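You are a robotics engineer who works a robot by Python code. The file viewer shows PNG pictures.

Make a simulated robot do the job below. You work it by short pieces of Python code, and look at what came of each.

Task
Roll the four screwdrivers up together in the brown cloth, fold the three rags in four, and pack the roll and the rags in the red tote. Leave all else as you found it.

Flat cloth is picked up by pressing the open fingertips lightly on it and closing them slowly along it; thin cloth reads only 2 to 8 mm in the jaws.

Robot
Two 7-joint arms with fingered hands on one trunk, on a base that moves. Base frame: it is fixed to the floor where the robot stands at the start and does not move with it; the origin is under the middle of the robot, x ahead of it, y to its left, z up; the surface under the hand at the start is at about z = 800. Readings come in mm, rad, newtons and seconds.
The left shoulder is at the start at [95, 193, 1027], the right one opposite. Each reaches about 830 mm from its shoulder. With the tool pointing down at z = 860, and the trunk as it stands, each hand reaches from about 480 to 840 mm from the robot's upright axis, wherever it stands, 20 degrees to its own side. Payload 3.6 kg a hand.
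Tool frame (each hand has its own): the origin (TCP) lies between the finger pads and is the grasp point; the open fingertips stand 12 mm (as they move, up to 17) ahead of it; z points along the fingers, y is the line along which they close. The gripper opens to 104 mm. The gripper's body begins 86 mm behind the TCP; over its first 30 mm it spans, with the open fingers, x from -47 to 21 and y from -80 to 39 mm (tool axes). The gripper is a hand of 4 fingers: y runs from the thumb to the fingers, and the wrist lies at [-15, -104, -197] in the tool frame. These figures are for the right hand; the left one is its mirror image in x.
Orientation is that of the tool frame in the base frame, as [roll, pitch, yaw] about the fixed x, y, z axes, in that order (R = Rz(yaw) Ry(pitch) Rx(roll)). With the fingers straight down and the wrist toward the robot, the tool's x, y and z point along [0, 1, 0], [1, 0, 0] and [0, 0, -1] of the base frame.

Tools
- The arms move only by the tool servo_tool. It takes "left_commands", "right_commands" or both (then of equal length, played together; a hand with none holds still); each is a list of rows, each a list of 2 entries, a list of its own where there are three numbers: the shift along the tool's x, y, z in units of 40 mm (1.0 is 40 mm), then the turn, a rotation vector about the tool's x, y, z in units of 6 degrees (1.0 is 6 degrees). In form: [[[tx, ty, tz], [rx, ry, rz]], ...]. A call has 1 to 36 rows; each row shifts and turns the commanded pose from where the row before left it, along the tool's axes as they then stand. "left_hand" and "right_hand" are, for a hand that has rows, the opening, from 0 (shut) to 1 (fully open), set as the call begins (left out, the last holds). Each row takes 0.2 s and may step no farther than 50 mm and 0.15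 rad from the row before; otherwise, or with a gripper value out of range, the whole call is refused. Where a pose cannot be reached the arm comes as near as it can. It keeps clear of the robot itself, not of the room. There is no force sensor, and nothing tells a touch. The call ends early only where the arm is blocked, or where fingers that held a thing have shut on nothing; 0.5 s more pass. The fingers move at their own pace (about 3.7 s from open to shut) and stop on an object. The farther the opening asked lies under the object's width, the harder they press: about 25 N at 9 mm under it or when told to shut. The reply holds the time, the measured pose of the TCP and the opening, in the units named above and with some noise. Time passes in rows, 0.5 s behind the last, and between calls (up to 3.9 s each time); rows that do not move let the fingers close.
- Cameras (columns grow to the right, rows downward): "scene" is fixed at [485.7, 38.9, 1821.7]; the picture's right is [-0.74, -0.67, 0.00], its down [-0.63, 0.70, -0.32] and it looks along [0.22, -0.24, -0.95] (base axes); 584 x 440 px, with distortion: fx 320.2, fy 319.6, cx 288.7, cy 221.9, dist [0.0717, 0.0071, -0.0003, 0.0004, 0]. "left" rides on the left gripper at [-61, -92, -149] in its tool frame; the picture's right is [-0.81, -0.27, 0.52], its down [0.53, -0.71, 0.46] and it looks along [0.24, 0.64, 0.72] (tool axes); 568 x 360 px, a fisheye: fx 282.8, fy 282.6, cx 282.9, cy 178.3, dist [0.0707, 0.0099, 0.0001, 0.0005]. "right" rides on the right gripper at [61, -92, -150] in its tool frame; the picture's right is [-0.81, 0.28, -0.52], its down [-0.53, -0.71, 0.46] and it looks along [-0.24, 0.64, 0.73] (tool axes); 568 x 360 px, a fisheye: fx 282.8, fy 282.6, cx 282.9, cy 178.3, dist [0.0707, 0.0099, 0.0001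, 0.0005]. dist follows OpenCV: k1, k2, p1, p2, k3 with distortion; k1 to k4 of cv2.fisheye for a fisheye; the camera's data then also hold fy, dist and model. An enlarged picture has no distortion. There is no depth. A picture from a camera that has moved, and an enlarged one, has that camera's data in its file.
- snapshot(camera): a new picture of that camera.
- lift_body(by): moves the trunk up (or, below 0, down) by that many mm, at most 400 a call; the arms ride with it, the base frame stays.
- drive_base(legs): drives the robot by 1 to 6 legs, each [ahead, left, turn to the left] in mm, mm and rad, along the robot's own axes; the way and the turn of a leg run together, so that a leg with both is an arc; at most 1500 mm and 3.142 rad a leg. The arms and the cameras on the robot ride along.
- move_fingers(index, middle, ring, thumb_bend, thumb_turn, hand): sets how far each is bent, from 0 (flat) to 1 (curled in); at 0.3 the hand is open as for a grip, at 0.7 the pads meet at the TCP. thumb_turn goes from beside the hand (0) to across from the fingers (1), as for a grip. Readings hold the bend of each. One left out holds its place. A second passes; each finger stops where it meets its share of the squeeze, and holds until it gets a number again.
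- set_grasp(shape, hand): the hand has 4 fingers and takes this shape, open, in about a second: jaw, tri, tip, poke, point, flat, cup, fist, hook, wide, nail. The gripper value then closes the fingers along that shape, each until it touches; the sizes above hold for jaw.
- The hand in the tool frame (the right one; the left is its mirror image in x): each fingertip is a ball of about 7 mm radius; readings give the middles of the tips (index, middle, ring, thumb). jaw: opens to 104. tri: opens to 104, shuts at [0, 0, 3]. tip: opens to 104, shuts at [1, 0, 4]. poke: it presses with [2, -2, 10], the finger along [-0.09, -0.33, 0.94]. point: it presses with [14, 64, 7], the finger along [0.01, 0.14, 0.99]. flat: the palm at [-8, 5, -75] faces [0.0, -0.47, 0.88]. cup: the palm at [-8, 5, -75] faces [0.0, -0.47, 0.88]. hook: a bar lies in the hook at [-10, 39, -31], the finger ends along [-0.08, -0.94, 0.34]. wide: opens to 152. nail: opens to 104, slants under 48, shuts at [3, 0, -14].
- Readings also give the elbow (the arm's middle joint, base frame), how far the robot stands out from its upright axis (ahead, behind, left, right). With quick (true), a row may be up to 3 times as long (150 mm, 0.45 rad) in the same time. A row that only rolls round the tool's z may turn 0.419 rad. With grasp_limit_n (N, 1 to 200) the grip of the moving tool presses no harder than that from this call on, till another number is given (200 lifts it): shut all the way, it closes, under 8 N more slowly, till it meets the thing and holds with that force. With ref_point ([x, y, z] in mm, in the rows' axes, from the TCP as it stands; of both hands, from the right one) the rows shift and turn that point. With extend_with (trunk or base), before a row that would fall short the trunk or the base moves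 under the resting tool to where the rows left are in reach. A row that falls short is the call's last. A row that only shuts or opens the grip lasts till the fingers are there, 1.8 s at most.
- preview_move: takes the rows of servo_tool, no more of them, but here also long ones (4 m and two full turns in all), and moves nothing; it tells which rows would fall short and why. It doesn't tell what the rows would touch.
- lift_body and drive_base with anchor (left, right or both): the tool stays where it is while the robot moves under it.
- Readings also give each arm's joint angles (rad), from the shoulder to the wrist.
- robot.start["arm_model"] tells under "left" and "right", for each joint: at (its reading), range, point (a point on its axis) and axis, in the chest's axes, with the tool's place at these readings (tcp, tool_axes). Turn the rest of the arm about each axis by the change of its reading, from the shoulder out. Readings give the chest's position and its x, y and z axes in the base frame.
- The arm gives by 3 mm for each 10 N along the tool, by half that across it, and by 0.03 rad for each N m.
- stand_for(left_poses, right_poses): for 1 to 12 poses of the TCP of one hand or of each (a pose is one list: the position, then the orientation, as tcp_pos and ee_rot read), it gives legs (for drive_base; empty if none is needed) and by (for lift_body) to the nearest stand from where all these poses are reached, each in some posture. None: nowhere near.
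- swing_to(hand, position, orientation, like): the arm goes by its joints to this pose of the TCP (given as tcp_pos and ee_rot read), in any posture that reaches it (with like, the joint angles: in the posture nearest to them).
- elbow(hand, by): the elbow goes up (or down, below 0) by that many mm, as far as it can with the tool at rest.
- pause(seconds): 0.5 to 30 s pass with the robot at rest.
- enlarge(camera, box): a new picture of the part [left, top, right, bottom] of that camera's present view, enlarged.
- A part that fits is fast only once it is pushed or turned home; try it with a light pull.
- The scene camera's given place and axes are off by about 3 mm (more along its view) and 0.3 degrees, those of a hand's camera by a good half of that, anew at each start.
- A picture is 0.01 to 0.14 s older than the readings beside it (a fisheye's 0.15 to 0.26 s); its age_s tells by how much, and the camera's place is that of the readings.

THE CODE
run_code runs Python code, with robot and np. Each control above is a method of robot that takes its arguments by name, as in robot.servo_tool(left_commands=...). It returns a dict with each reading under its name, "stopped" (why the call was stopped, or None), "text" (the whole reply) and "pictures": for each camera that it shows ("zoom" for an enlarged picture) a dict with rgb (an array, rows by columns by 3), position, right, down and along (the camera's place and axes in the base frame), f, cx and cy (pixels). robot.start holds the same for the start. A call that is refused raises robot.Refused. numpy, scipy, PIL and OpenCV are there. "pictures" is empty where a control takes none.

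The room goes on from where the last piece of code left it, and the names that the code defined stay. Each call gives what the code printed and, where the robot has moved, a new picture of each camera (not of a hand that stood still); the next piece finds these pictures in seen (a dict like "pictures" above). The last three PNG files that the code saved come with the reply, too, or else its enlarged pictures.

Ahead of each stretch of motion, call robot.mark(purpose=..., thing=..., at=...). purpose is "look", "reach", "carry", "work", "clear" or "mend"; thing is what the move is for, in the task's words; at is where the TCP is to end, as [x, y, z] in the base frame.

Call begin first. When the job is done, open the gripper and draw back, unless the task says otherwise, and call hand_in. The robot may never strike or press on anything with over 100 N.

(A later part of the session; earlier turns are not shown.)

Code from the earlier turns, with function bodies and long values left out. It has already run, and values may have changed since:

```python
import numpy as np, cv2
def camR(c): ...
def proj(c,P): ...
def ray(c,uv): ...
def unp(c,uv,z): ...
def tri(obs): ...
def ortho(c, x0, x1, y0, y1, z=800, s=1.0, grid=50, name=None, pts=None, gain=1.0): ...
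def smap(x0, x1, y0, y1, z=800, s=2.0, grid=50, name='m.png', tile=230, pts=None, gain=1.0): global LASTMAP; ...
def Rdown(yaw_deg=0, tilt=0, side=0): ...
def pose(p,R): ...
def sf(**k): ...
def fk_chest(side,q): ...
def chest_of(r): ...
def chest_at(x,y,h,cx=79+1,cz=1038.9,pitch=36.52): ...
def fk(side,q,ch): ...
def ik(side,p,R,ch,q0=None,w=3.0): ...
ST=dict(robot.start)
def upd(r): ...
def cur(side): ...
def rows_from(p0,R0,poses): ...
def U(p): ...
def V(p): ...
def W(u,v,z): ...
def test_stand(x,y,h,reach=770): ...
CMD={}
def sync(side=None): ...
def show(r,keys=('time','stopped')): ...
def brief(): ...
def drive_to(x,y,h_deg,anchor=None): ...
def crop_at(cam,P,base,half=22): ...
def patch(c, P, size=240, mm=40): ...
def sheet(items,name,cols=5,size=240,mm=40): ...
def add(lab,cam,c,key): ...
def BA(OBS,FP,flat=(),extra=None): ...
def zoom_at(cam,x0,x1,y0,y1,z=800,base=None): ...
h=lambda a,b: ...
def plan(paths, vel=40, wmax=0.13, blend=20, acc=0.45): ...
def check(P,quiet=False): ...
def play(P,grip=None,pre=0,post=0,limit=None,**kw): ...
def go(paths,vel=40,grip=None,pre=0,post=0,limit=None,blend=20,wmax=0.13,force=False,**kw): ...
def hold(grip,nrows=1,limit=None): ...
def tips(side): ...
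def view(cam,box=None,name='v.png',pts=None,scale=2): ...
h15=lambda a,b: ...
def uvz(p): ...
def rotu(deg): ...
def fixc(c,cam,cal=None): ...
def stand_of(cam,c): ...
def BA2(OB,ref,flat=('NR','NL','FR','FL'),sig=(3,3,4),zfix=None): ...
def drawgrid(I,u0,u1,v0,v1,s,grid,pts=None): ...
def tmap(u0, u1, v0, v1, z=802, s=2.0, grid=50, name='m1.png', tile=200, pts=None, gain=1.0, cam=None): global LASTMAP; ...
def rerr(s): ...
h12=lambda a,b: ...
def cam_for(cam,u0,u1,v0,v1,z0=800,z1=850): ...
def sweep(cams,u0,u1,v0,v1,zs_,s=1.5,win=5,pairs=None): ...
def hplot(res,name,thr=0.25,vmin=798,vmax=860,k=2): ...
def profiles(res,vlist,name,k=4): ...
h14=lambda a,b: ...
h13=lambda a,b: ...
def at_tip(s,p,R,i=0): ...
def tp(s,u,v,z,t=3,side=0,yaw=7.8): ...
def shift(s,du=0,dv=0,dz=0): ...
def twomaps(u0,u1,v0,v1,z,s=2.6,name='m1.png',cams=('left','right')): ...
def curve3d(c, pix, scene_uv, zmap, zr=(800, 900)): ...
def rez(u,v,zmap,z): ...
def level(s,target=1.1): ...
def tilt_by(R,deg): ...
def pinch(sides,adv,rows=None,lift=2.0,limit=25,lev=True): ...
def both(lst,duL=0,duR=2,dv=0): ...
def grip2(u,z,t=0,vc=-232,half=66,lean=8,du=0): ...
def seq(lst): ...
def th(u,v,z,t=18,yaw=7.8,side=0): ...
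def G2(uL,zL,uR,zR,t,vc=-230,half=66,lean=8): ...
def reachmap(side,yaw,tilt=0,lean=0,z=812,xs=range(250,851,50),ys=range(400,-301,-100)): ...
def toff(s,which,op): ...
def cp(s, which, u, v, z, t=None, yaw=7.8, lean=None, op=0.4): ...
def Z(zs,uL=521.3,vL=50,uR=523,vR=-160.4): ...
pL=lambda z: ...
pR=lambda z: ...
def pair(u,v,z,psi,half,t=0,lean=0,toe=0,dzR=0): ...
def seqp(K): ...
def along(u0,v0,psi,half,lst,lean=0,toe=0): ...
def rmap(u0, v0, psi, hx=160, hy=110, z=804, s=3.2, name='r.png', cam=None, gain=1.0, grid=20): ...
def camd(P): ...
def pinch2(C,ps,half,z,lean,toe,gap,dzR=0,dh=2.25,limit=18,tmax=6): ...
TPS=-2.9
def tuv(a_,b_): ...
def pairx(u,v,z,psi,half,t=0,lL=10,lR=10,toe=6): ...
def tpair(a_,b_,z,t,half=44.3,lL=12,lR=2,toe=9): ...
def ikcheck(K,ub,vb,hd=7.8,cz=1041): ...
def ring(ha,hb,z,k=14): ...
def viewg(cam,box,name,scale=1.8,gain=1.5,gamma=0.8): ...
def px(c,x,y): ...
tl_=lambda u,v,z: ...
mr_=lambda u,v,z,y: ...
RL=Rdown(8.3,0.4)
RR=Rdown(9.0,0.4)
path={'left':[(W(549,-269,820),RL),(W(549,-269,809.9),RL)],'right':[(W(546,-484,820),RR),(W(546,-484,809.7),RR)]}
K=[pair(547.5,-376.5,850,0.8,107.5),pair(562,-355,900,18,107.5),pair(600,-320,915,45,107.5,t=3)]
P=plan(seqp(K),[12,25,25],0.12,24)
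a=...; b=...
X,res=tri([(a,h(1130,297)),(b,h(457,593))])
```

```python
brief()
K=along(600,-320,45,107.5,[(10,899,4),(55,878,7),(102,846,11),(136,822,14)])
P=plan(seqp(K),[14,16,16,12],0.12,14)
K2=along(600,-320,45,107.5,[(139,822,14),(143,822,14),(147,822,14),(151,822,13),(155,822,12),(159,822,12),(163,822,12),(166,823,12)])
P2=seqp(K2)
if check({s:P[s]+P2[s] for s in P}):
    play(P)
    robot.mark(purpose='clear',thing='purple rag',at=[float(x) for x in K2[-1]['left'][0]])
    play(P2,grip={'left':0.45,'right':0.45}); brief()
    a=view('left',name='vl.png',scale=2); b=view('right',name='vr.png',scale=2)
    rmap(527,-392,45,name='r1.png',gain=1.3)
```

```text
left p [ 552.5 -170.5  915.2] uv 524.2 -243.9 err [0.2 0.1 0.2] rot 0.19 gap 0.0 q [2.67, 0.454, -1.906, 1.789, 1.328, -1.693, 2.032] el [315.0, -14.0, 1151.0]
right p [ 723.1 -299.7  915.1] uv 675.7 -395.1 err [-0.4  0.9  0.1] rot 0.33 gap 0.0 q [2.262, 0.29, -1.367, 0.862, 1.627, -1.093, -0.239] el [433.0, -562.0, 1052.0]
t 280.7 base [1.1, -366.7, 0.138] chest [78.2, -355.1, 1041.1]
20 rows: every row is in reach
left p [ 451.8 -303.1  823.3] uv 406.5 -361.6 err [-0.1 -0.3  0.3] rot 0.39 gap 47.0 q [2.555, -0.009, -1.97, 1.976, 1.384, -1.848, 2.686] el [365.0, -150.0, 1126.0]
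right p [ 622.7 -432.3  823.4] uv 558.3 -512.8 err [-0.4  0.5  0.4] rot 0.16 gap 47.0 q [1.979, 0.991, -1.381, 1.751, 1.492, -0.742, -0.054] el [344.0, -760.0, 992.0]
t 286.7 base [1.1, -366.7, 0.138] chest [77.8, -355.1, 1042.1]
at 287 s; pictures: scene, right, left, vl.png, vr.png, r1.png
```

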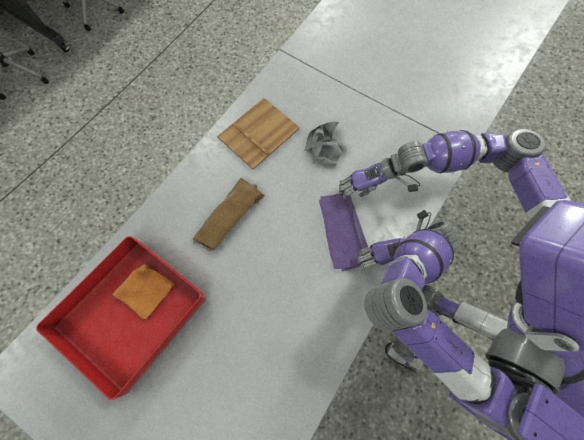

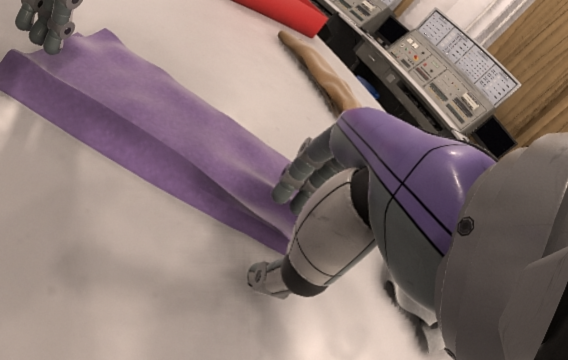

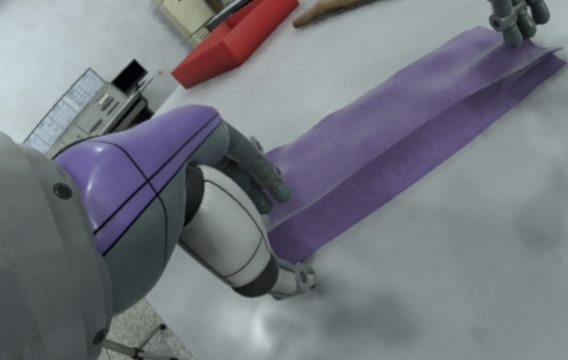

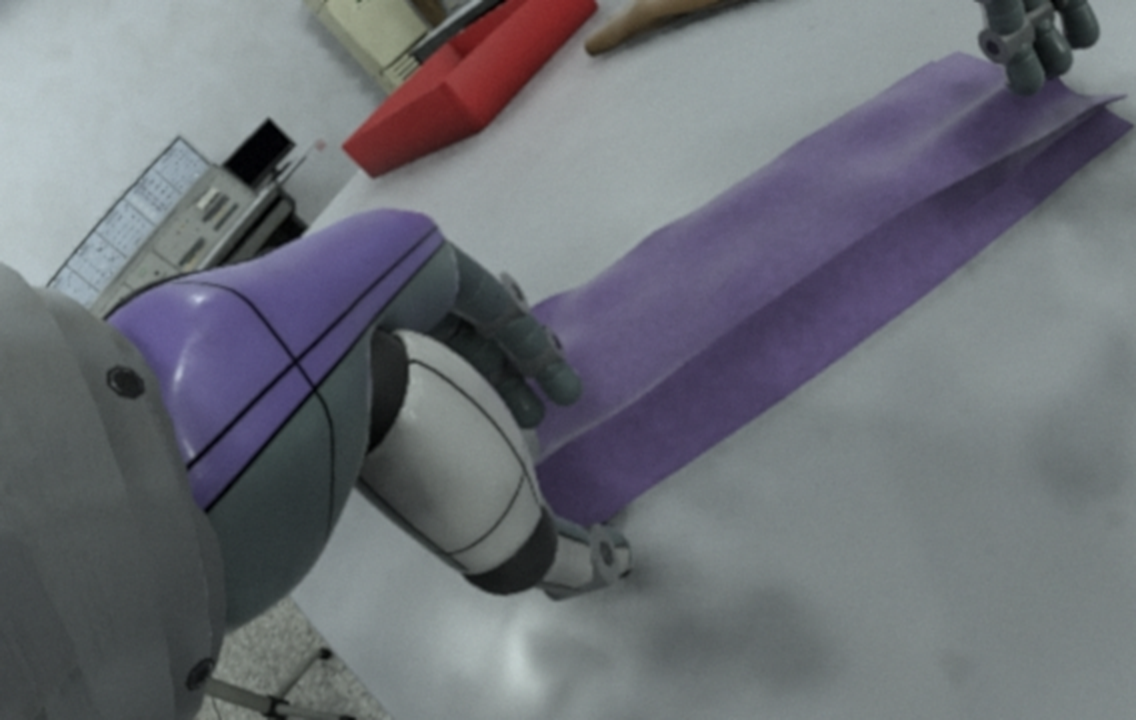

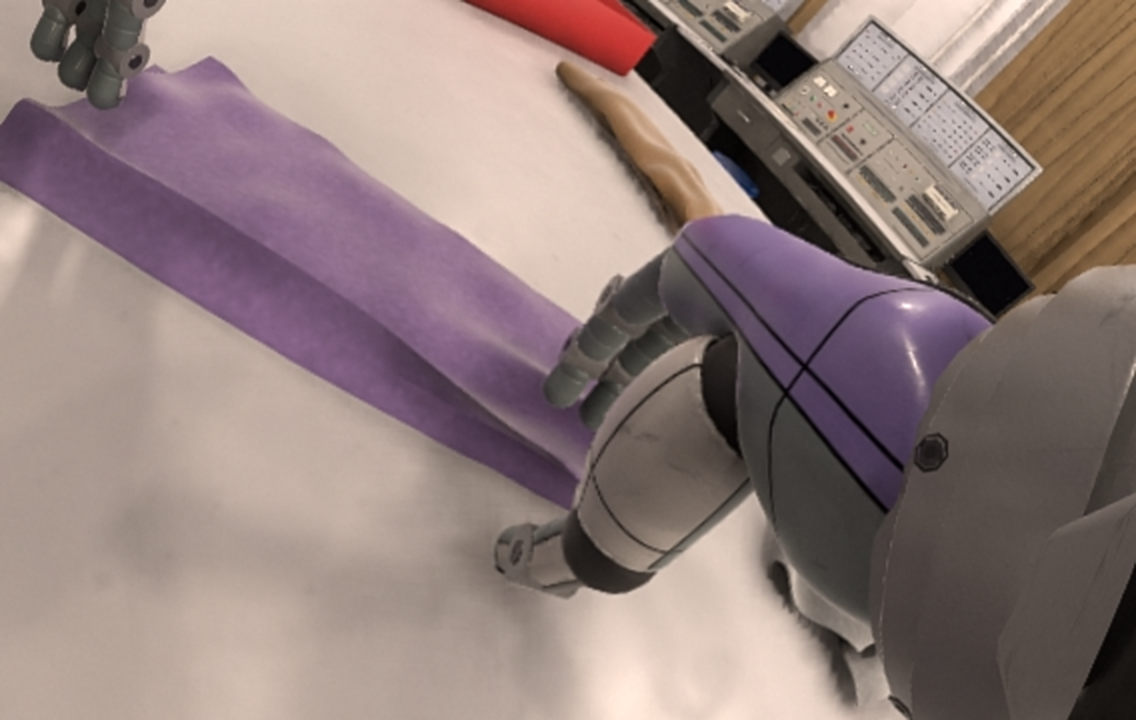

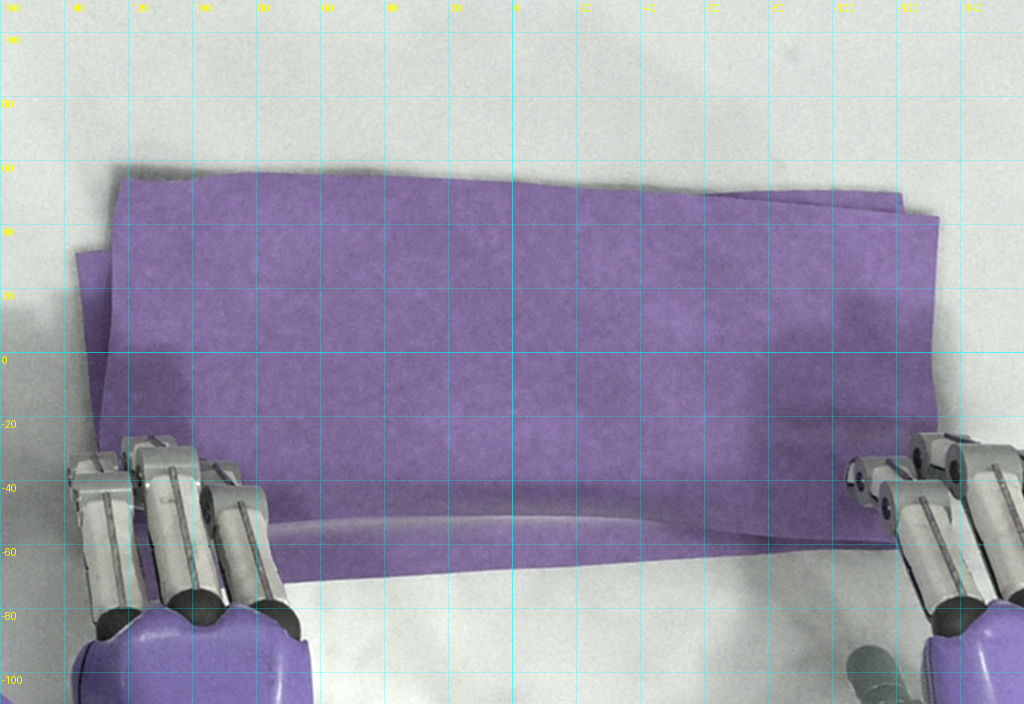

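```python
a1=viewg('left',[450,5,568,110],'vl.png',scale=1.7); b1=viewg('right',[0,10,130,120],'vr.png',scale=1.7,gain=1.25)
c1=viewg('scene',[310,185,390,280],'vs.png',scale=1.8,gain=1.25)
```

```text
at 287 s; pictures: vl.png, vr.png, vs.png
```

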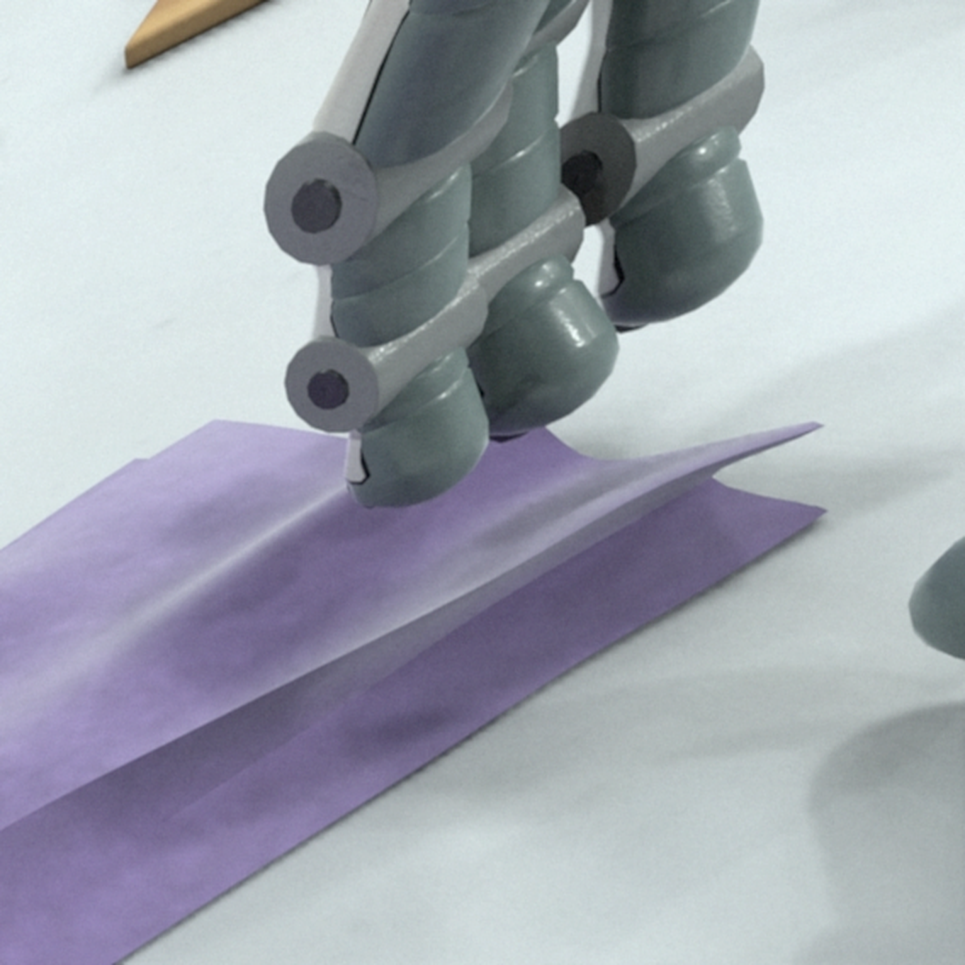

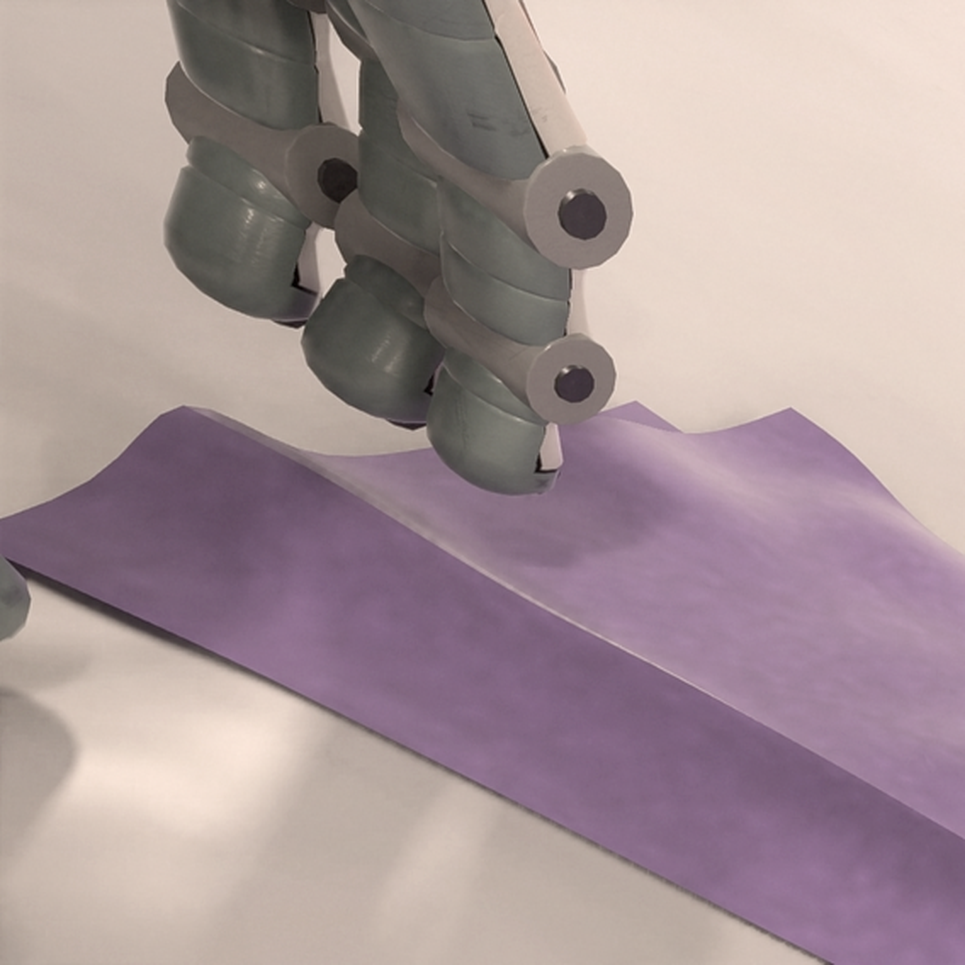

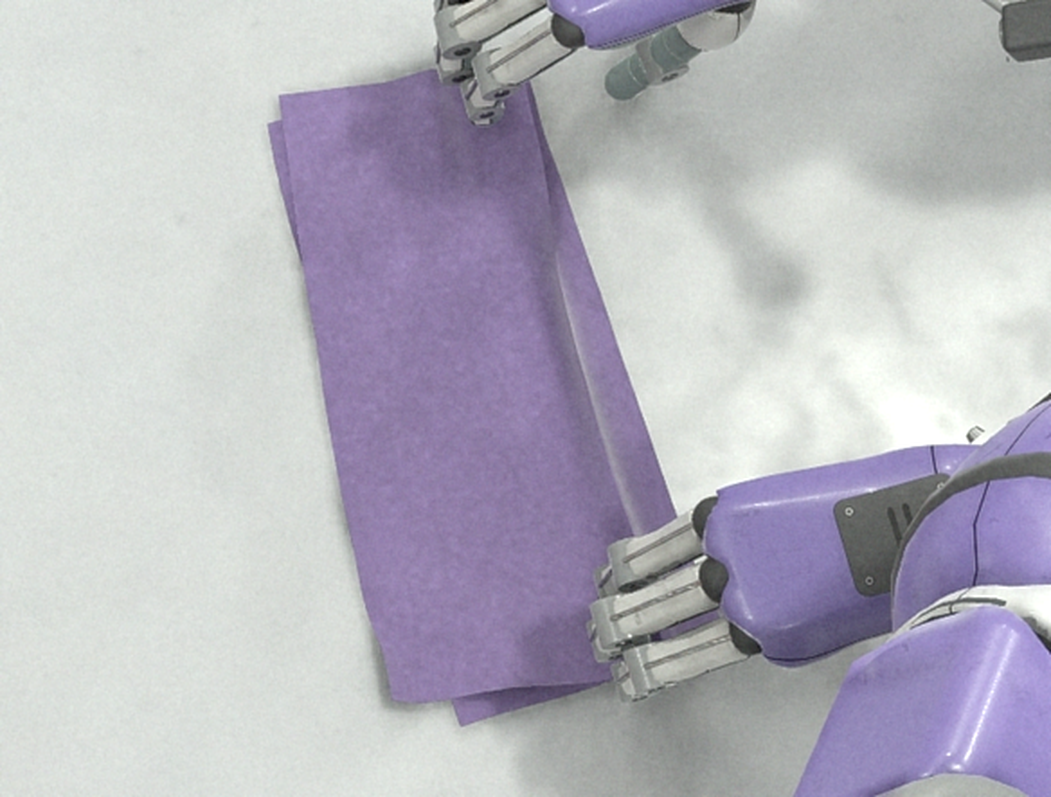

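```python
def rf(u0,v0,psi):
    a_=np.radians(psi); ey=np.array([np.cos(a_),np.sin(a_)]); ex=np.array([-np.sin(a_),np.cos(a_)])
    return lambda x,y:np.array([u0,v0])+x*ex+y*ey
F=rf(527,-392,45)
mL=lambda x,y,z,t=-3:cp('left','m',*F(x,y),z,t=t,yaw=7.8+36,lean=0,op=0.45)
robot.mark(purpose='work',thing='purple rag',at=[float(x) for x in mL(112,-58,813)[0]])
pr=CMD['right'][0]; Rr=CMD['right'][1]
path={'left':[mL(114,-22,830,2),mL(112,-20,813.2),mL(112,-58,813.2)],'right':[(pr+[0,0,25],Rr),(pr+[0,0,40],Rr),(pr+[0,0,42],Rr)]}
P=plan(path,[16,10,10],0.12,5)
if check(P):
    play(P); brief(); print([uvz(t) for t in tips('left')])
    b=view('right',name='vr.png',scale=2)
    rmap(527,-392,45,name='r1.png',gain=1.3)
```

```text
8 rows: every row is in reach
left p [ 437.  -323.9  819.6] uv 389.0 -380.2 err [0.1 0.2 0.4] rot 0.13 gap 47.0 q [2.522, 0.138, -1.871, 2.044, 1.382, -1.681, 2.499] el [362.0, -105.0, 1119.0]
right p [ 622.7 -432.8  865.4] uv 558.2 -513.3 err [-0.4  0.   0.4] rot 0.16 gap 47.0 q [2.044, 0.991, -1.333, 1.756, 1.536, -0.834, -0.044] el [346.0, -760.0, 1006.0]
t 288.8 base [1.1, -366.7, 0.138] chest [77.9, -355.0, 1042.0]
[array([ 417.6, -366.7,  814.6]), array([ 407.5, -353.1,  813.6]), array([ 397.8, -339.3,  818.3]), array([ 362.5, -399.4,  817.9])]
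at 289 s; pictures: scene, right, left, vr.png, r1.png
```

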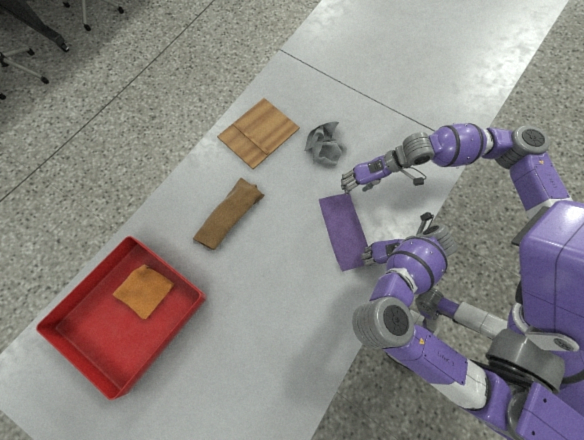

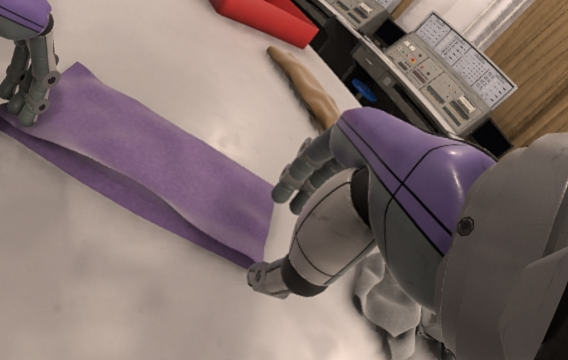

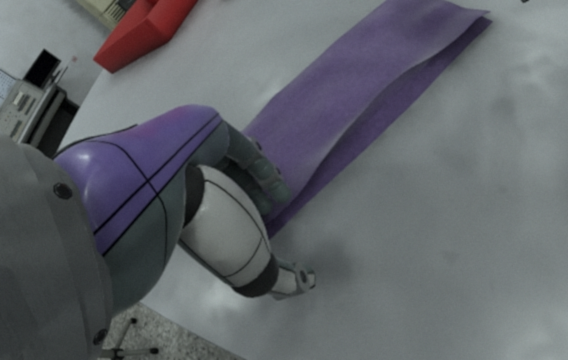

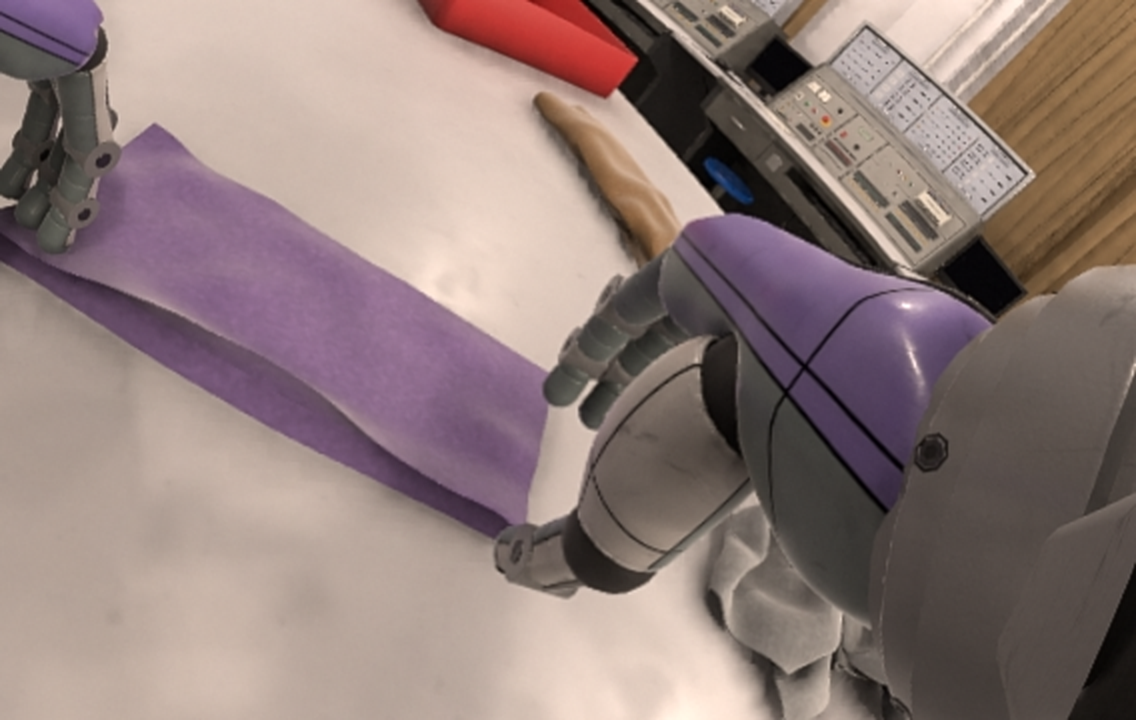

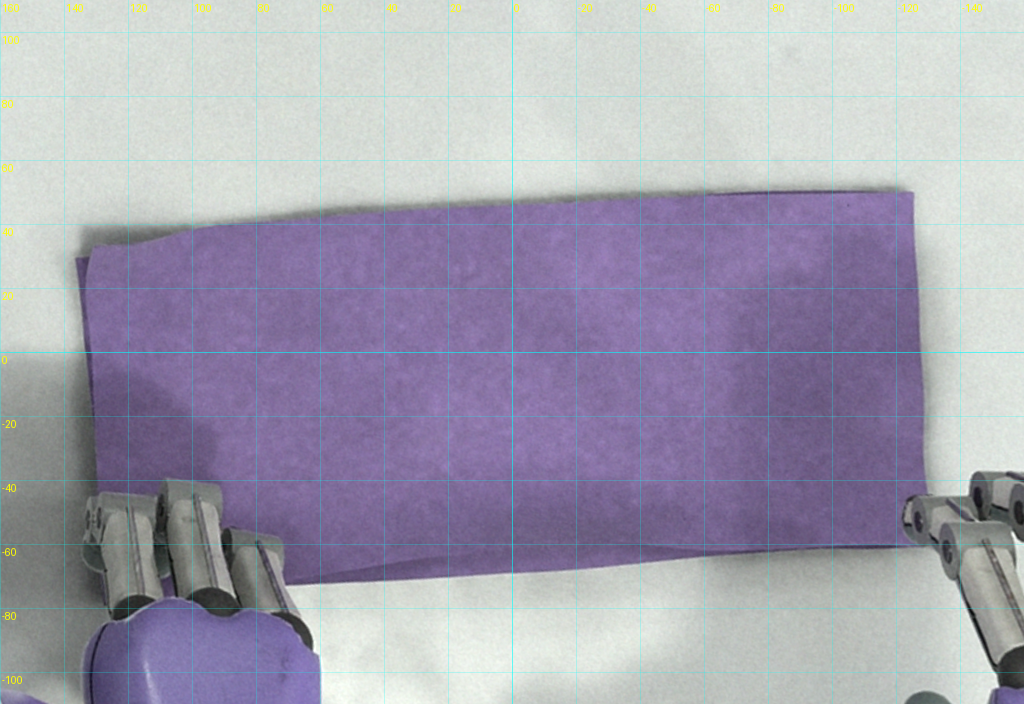

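```python
C2=tuple(F(1,-11.2)); PS=-41.2; HF=40.5
robot.mark(purpose='reach',thing='purple rag',at=[float(x) for x in pair(*C2,812.5,PS,HF)['left'][0]])
K=[{'left':(CMD['left'][0]+[0,0,32],CMD['left'][1]),'right':CMD['right']},
   pair(490,-428,868,18,96,3,2,1),pair(504,-413,866,-10,74,4,7,3),pair(516,-401,856,-36,47,2,12,6),pair(*C2,838,PS,HF,1.9,12,6),pair(*C2,822,PS,HF,1.9,12,6),pair(*C2,812.4,PS,HF,1.9,12,6,0.3)]
P=plan(seqp(K),[22,40,40,35,20,12,7],0.14,12)
print(camd(P))
if check(P):
    play(P,grip={'left':0.6,'right':0.6}); brief()
    for s in('left','right'): print(s,[uvz(t) for t in tips(s)],level(s,0.4),rerr(s))
    a=view('left',name='vl.png',scale=2); b=view('right',name='vr.png',scale=2)
    rmap(*C2,PS+90,name='r1.png',gain=1.3)
```

```text
[106, 104, 94, 87, 84, 80, 75, 73, 73, 69, 64, 60, 56, 46, 45, 44, 44]
17 rows: every row is in reach
left p [ 590.4 -291.4  815.1] uv 545.4 -368.8 err [ 0.3 -0.   2.7] rot 0.21 gap 61.8 q [2.288, 0.543, -1.785, 1.527, 1.766, -0.7, 0.148] el [327.0, 12.0, 1047.0]
right p [ 545.  -358.6  814.6] uv 491.3 -429.2 err [-0.5  0.4  1.9] rot 0.24 gap 60.6 q [2.046, 0.564, -1.496, 2.079, 0.752, -1.805, 2.087] el [414.0, -646.0, 988.0]
t 292.5 base [1.1, -366.6, 0.138] chest [77.5, -354.9, 1041.8]
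left [array([ 567. , -401.1,  813.8]), array([ 578.4, -390.4,  810.1]), array([ 591.7, -379. ,  810.1]), array([ 517.9, -341.3,  810.9])] 0.3313318899097639 ([-0.2, 0.02, 0.06], [0.3, -0.0, 2.7])
right [array([ 526.4, -446.4,  813.3]), array([ 516.4, -459.4,  810.7]), array([ 507.3, -474. ,  809.2]), array([ 459.8, -406.4,  810.2])] -0.6382477221034447 ([-0.22, 0.09, 0.04], [-0.5, 0.4, 1.9])
at 293 s; pictures: scene, right, left, vl.png, vr.png, r1.png
```

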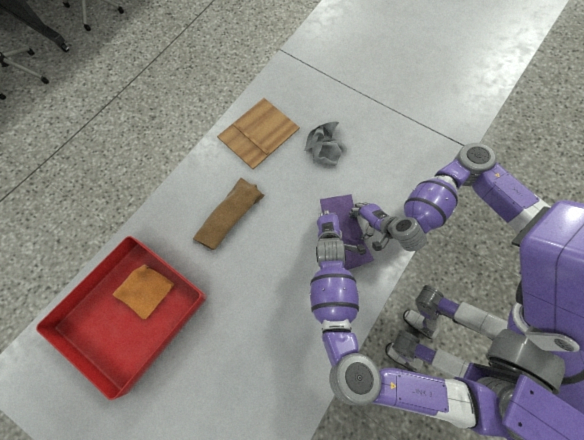

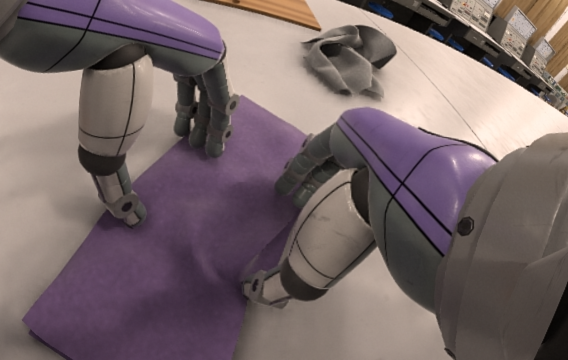

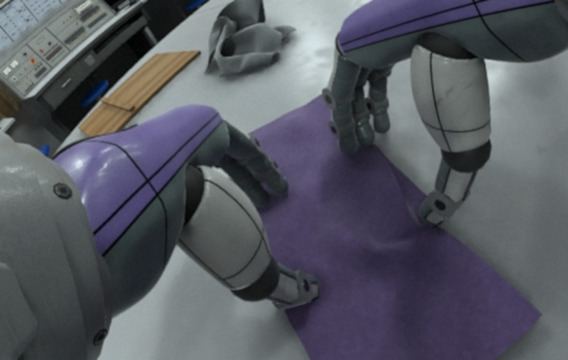

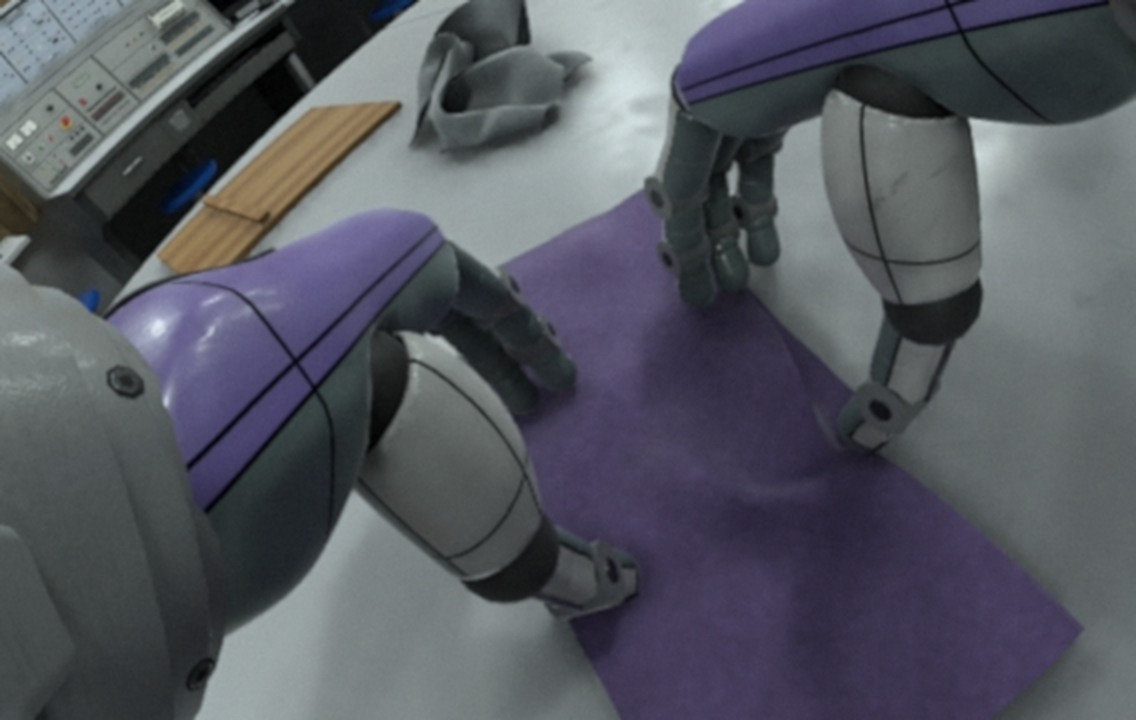

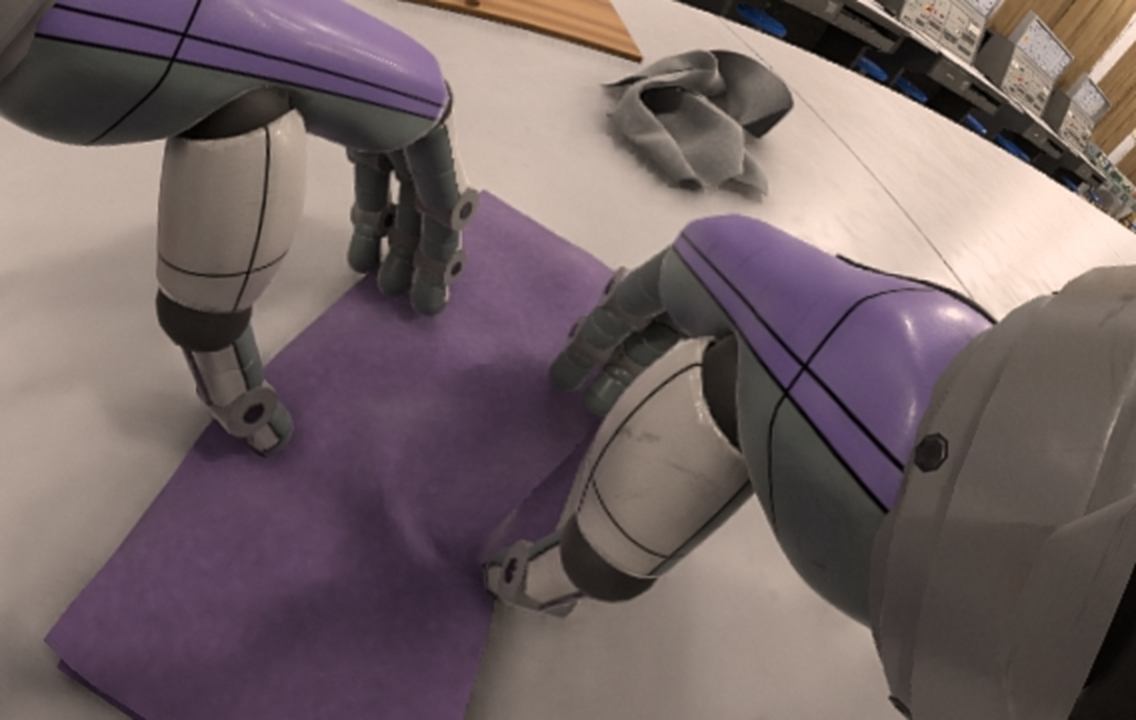

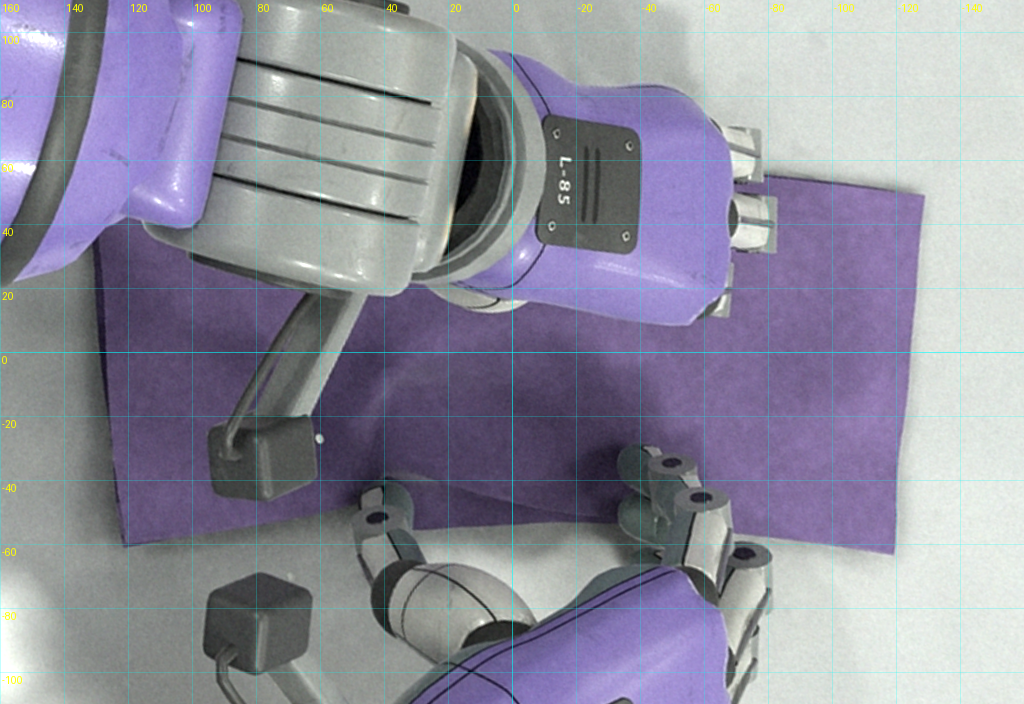

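```python
robot.mark(purpose='work',thing='purple rag',at=[float(x) for x in pair(*C2,900,0,HF)['left'][0]])
pinch2(C2,PS,HF,812.4,12,6,61,dzR=-0.3,dh=2.6); brief()
a1=viewg('left',[200,60,520,340],'vl.png',gain=1.4); b1=viewg('right',[40,60,360,340],'vr.png',gain=1.25)
rmap(*C2,PS+90,name='r1.png',gain=1.3)
```

```text
left bend [0.7, 0.7, 0.72, 0.69, 1.0] [[-6.4, 2.3, 3.7], [11.1, 3.7, 4.7], [27.6, 0.1, 0.1], [0.2, -12.2, 3.4]] ([-0.18, 0.17, 0.13], [0.0, -0.8, 2.2])
right bend [0.7, 0.7, 0.72, 0.7, 1.0] [[6.5, 1.5, 4.6], [-11.3, 4.4, 3.9], [-28.1, 0.0, -0.5], [-0.2, -14.6, 4.0]] ([0.04, -0.01, -0.07], [0.0, 0.1, 2.1])
left p [ 590.1 -292.2  816.6] uv 545.0 -369.6 err [ 0.  -0.8  2.2] rot 0.28 gap 0.0 q [2.288, 0.581, -1.805, 1.581, 1.735, -0.607, 0.161] el [320.0, 22.0, 1046.0]
right p [ 545.5 -358.9  816.2] uv 491.7 -429.6 err [0.  0.1 2.1] rot 0.08 gap 0.0 q [2.049, 0.546, -1.527, 2.1, 0.688, -1.841, 2.105] el [415.0, -641.0, 988.0]
t 295.6 base [1.1, -366.7, 0.138] chest [77.4, -355.2, 1042.1]
at 296 s; pictures: scene, right, left, vl.png, vr.png, r1.png
```

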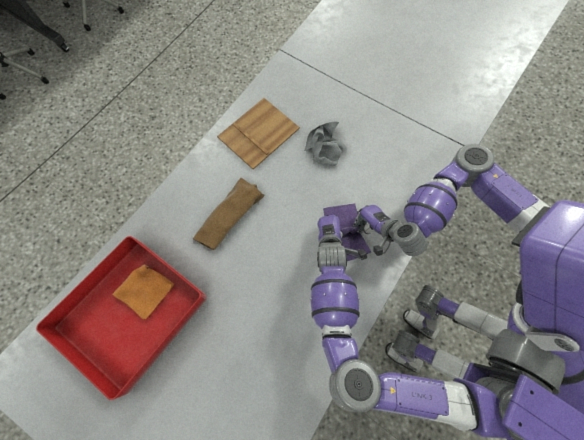

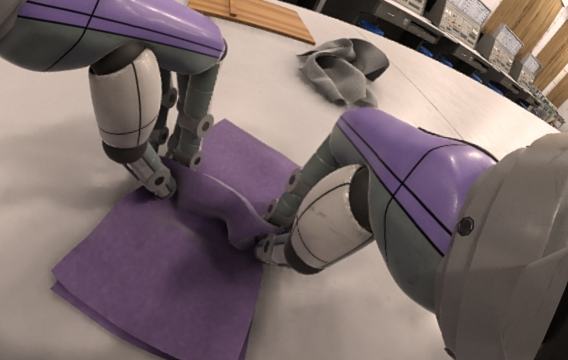

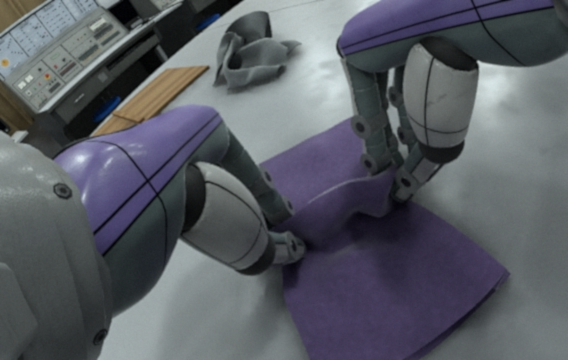

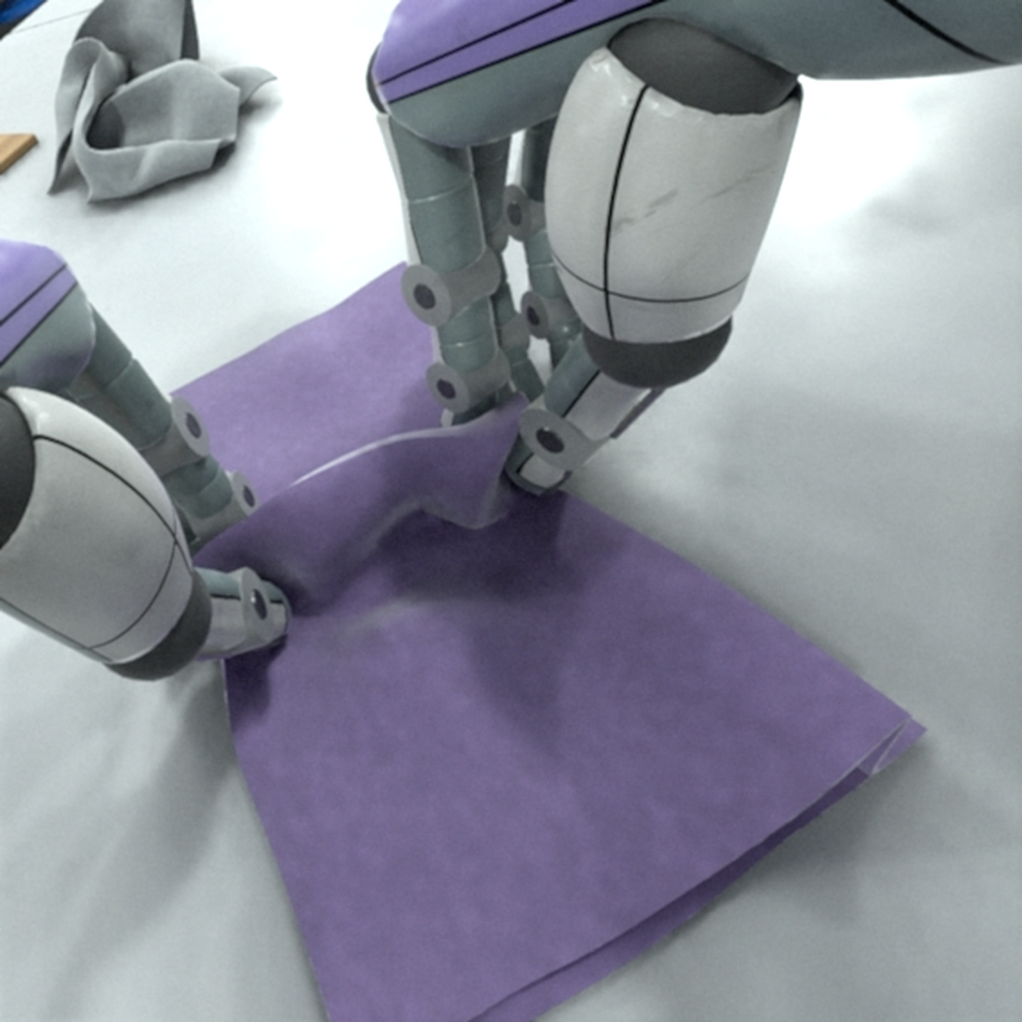

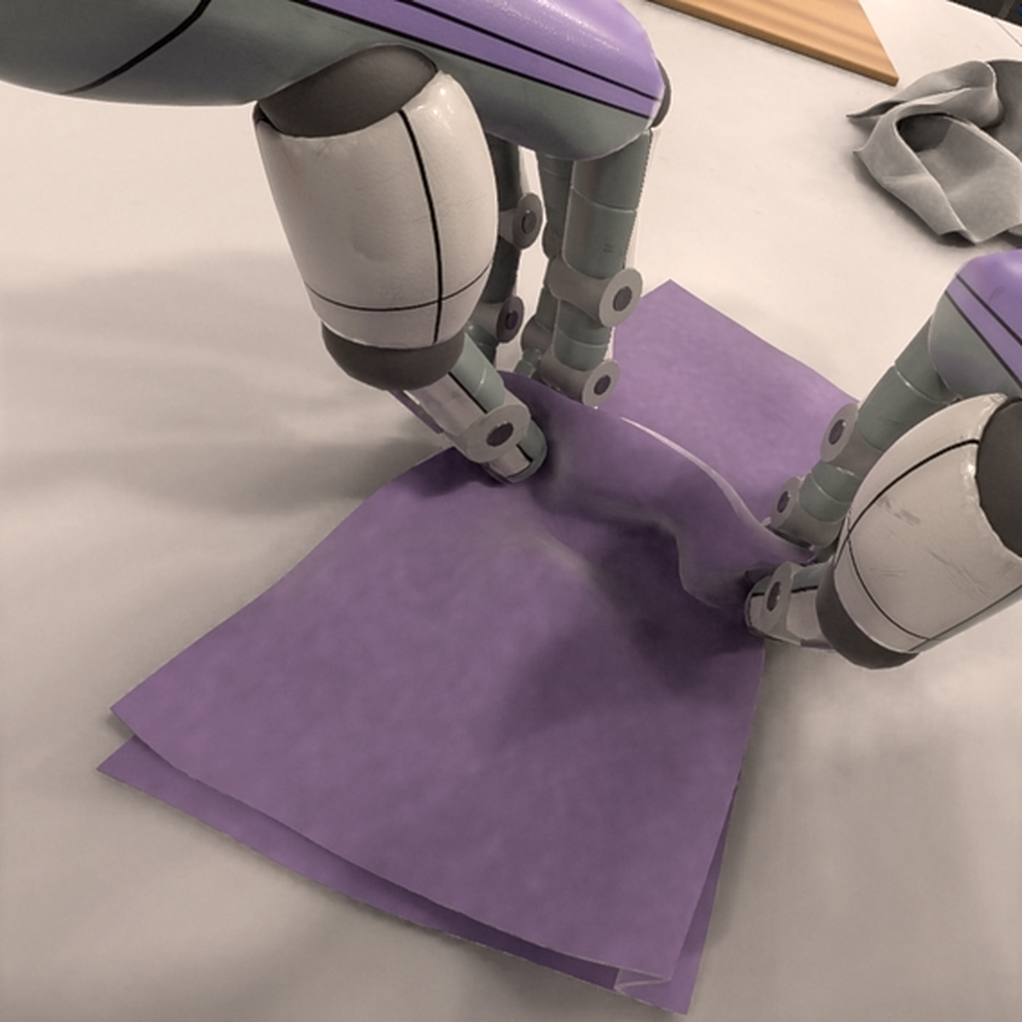

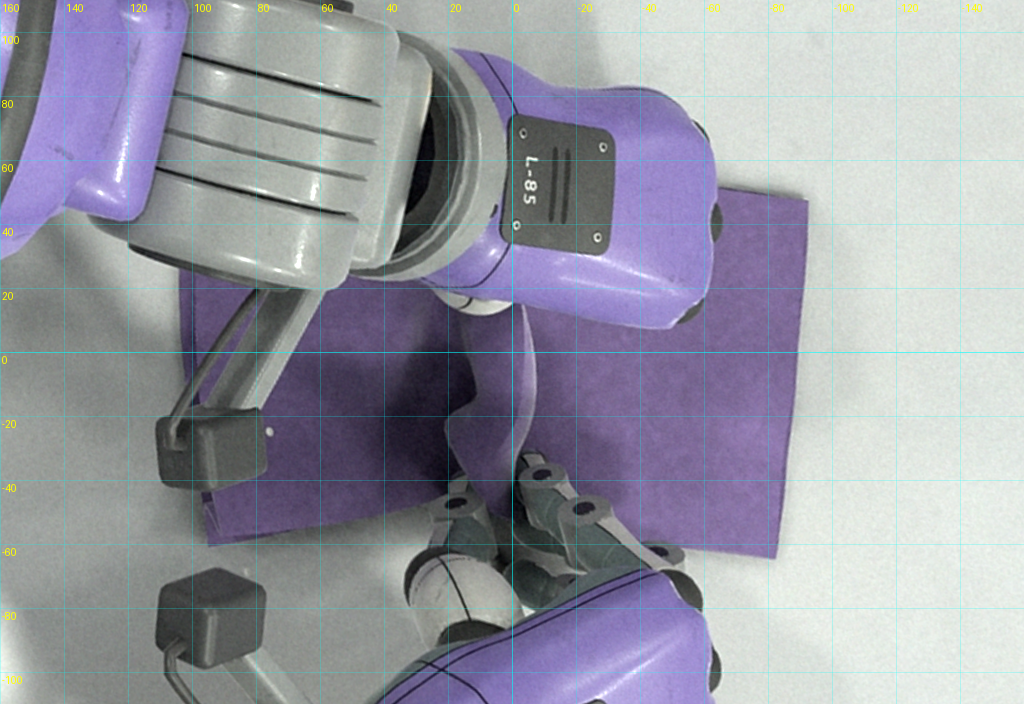

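```python
K=[pair(*C2,860,PS,HF,5,12,6),pairx(565,-365,950,-24,HF,3,9,15),pairx(648,-316,1005,TPS,HF,2,4,20)]
P=plan(seqp(K),[14,28,32],0.12,30); print(camd(P))
if check(P):
    play(P); brief()
    for s in('left','right'): print(s,ST[s+'_bend'])
    a=view('left',name='vl.png',scale=2); b=view('right',name='vr.png',scale=2)
    c1=viewg('scene',[270,170,370,260],'vs.png',scale=1.6,gain=1.2)
```

```text
[47, 46, 46, 46, 45, 45, 45, 45, 44, 44, 45, 46, 46]
13 rows: every row is in reach
left p [ 682.  -184.8 1005.2] uv 650.6 -275.6 err [ 0.6 -0.   0.2] rot 0.2 gap 0.0 q [2.698, 0.422, -1.887, 1.176, 1.696, -1.045, 0.635] el [316.0, -24.0, 1161.0]
right p [ 687.9 -265.1 1004.3] uv 645.6 -356.0 err [-0.5  0.4 -0.7] rot 0.25 gap 0.0 q [2.316, 0.335, -1.229, 1.203, 1.236, -1.264, 0.923] el [429.0, -578.0, 1072.0]
t 299.0 base [1.1, -366.7, 0.138] chest [78.1, -355.0, 1041.3]
left [0.7, 0.7, 0.72, 0.69, 1.0]
right [0.69, 0.71, 0.72, 0.69, 1.0]
at 300 s; pictures: scene, right, left, vl.png, vr.png, vs.png
```

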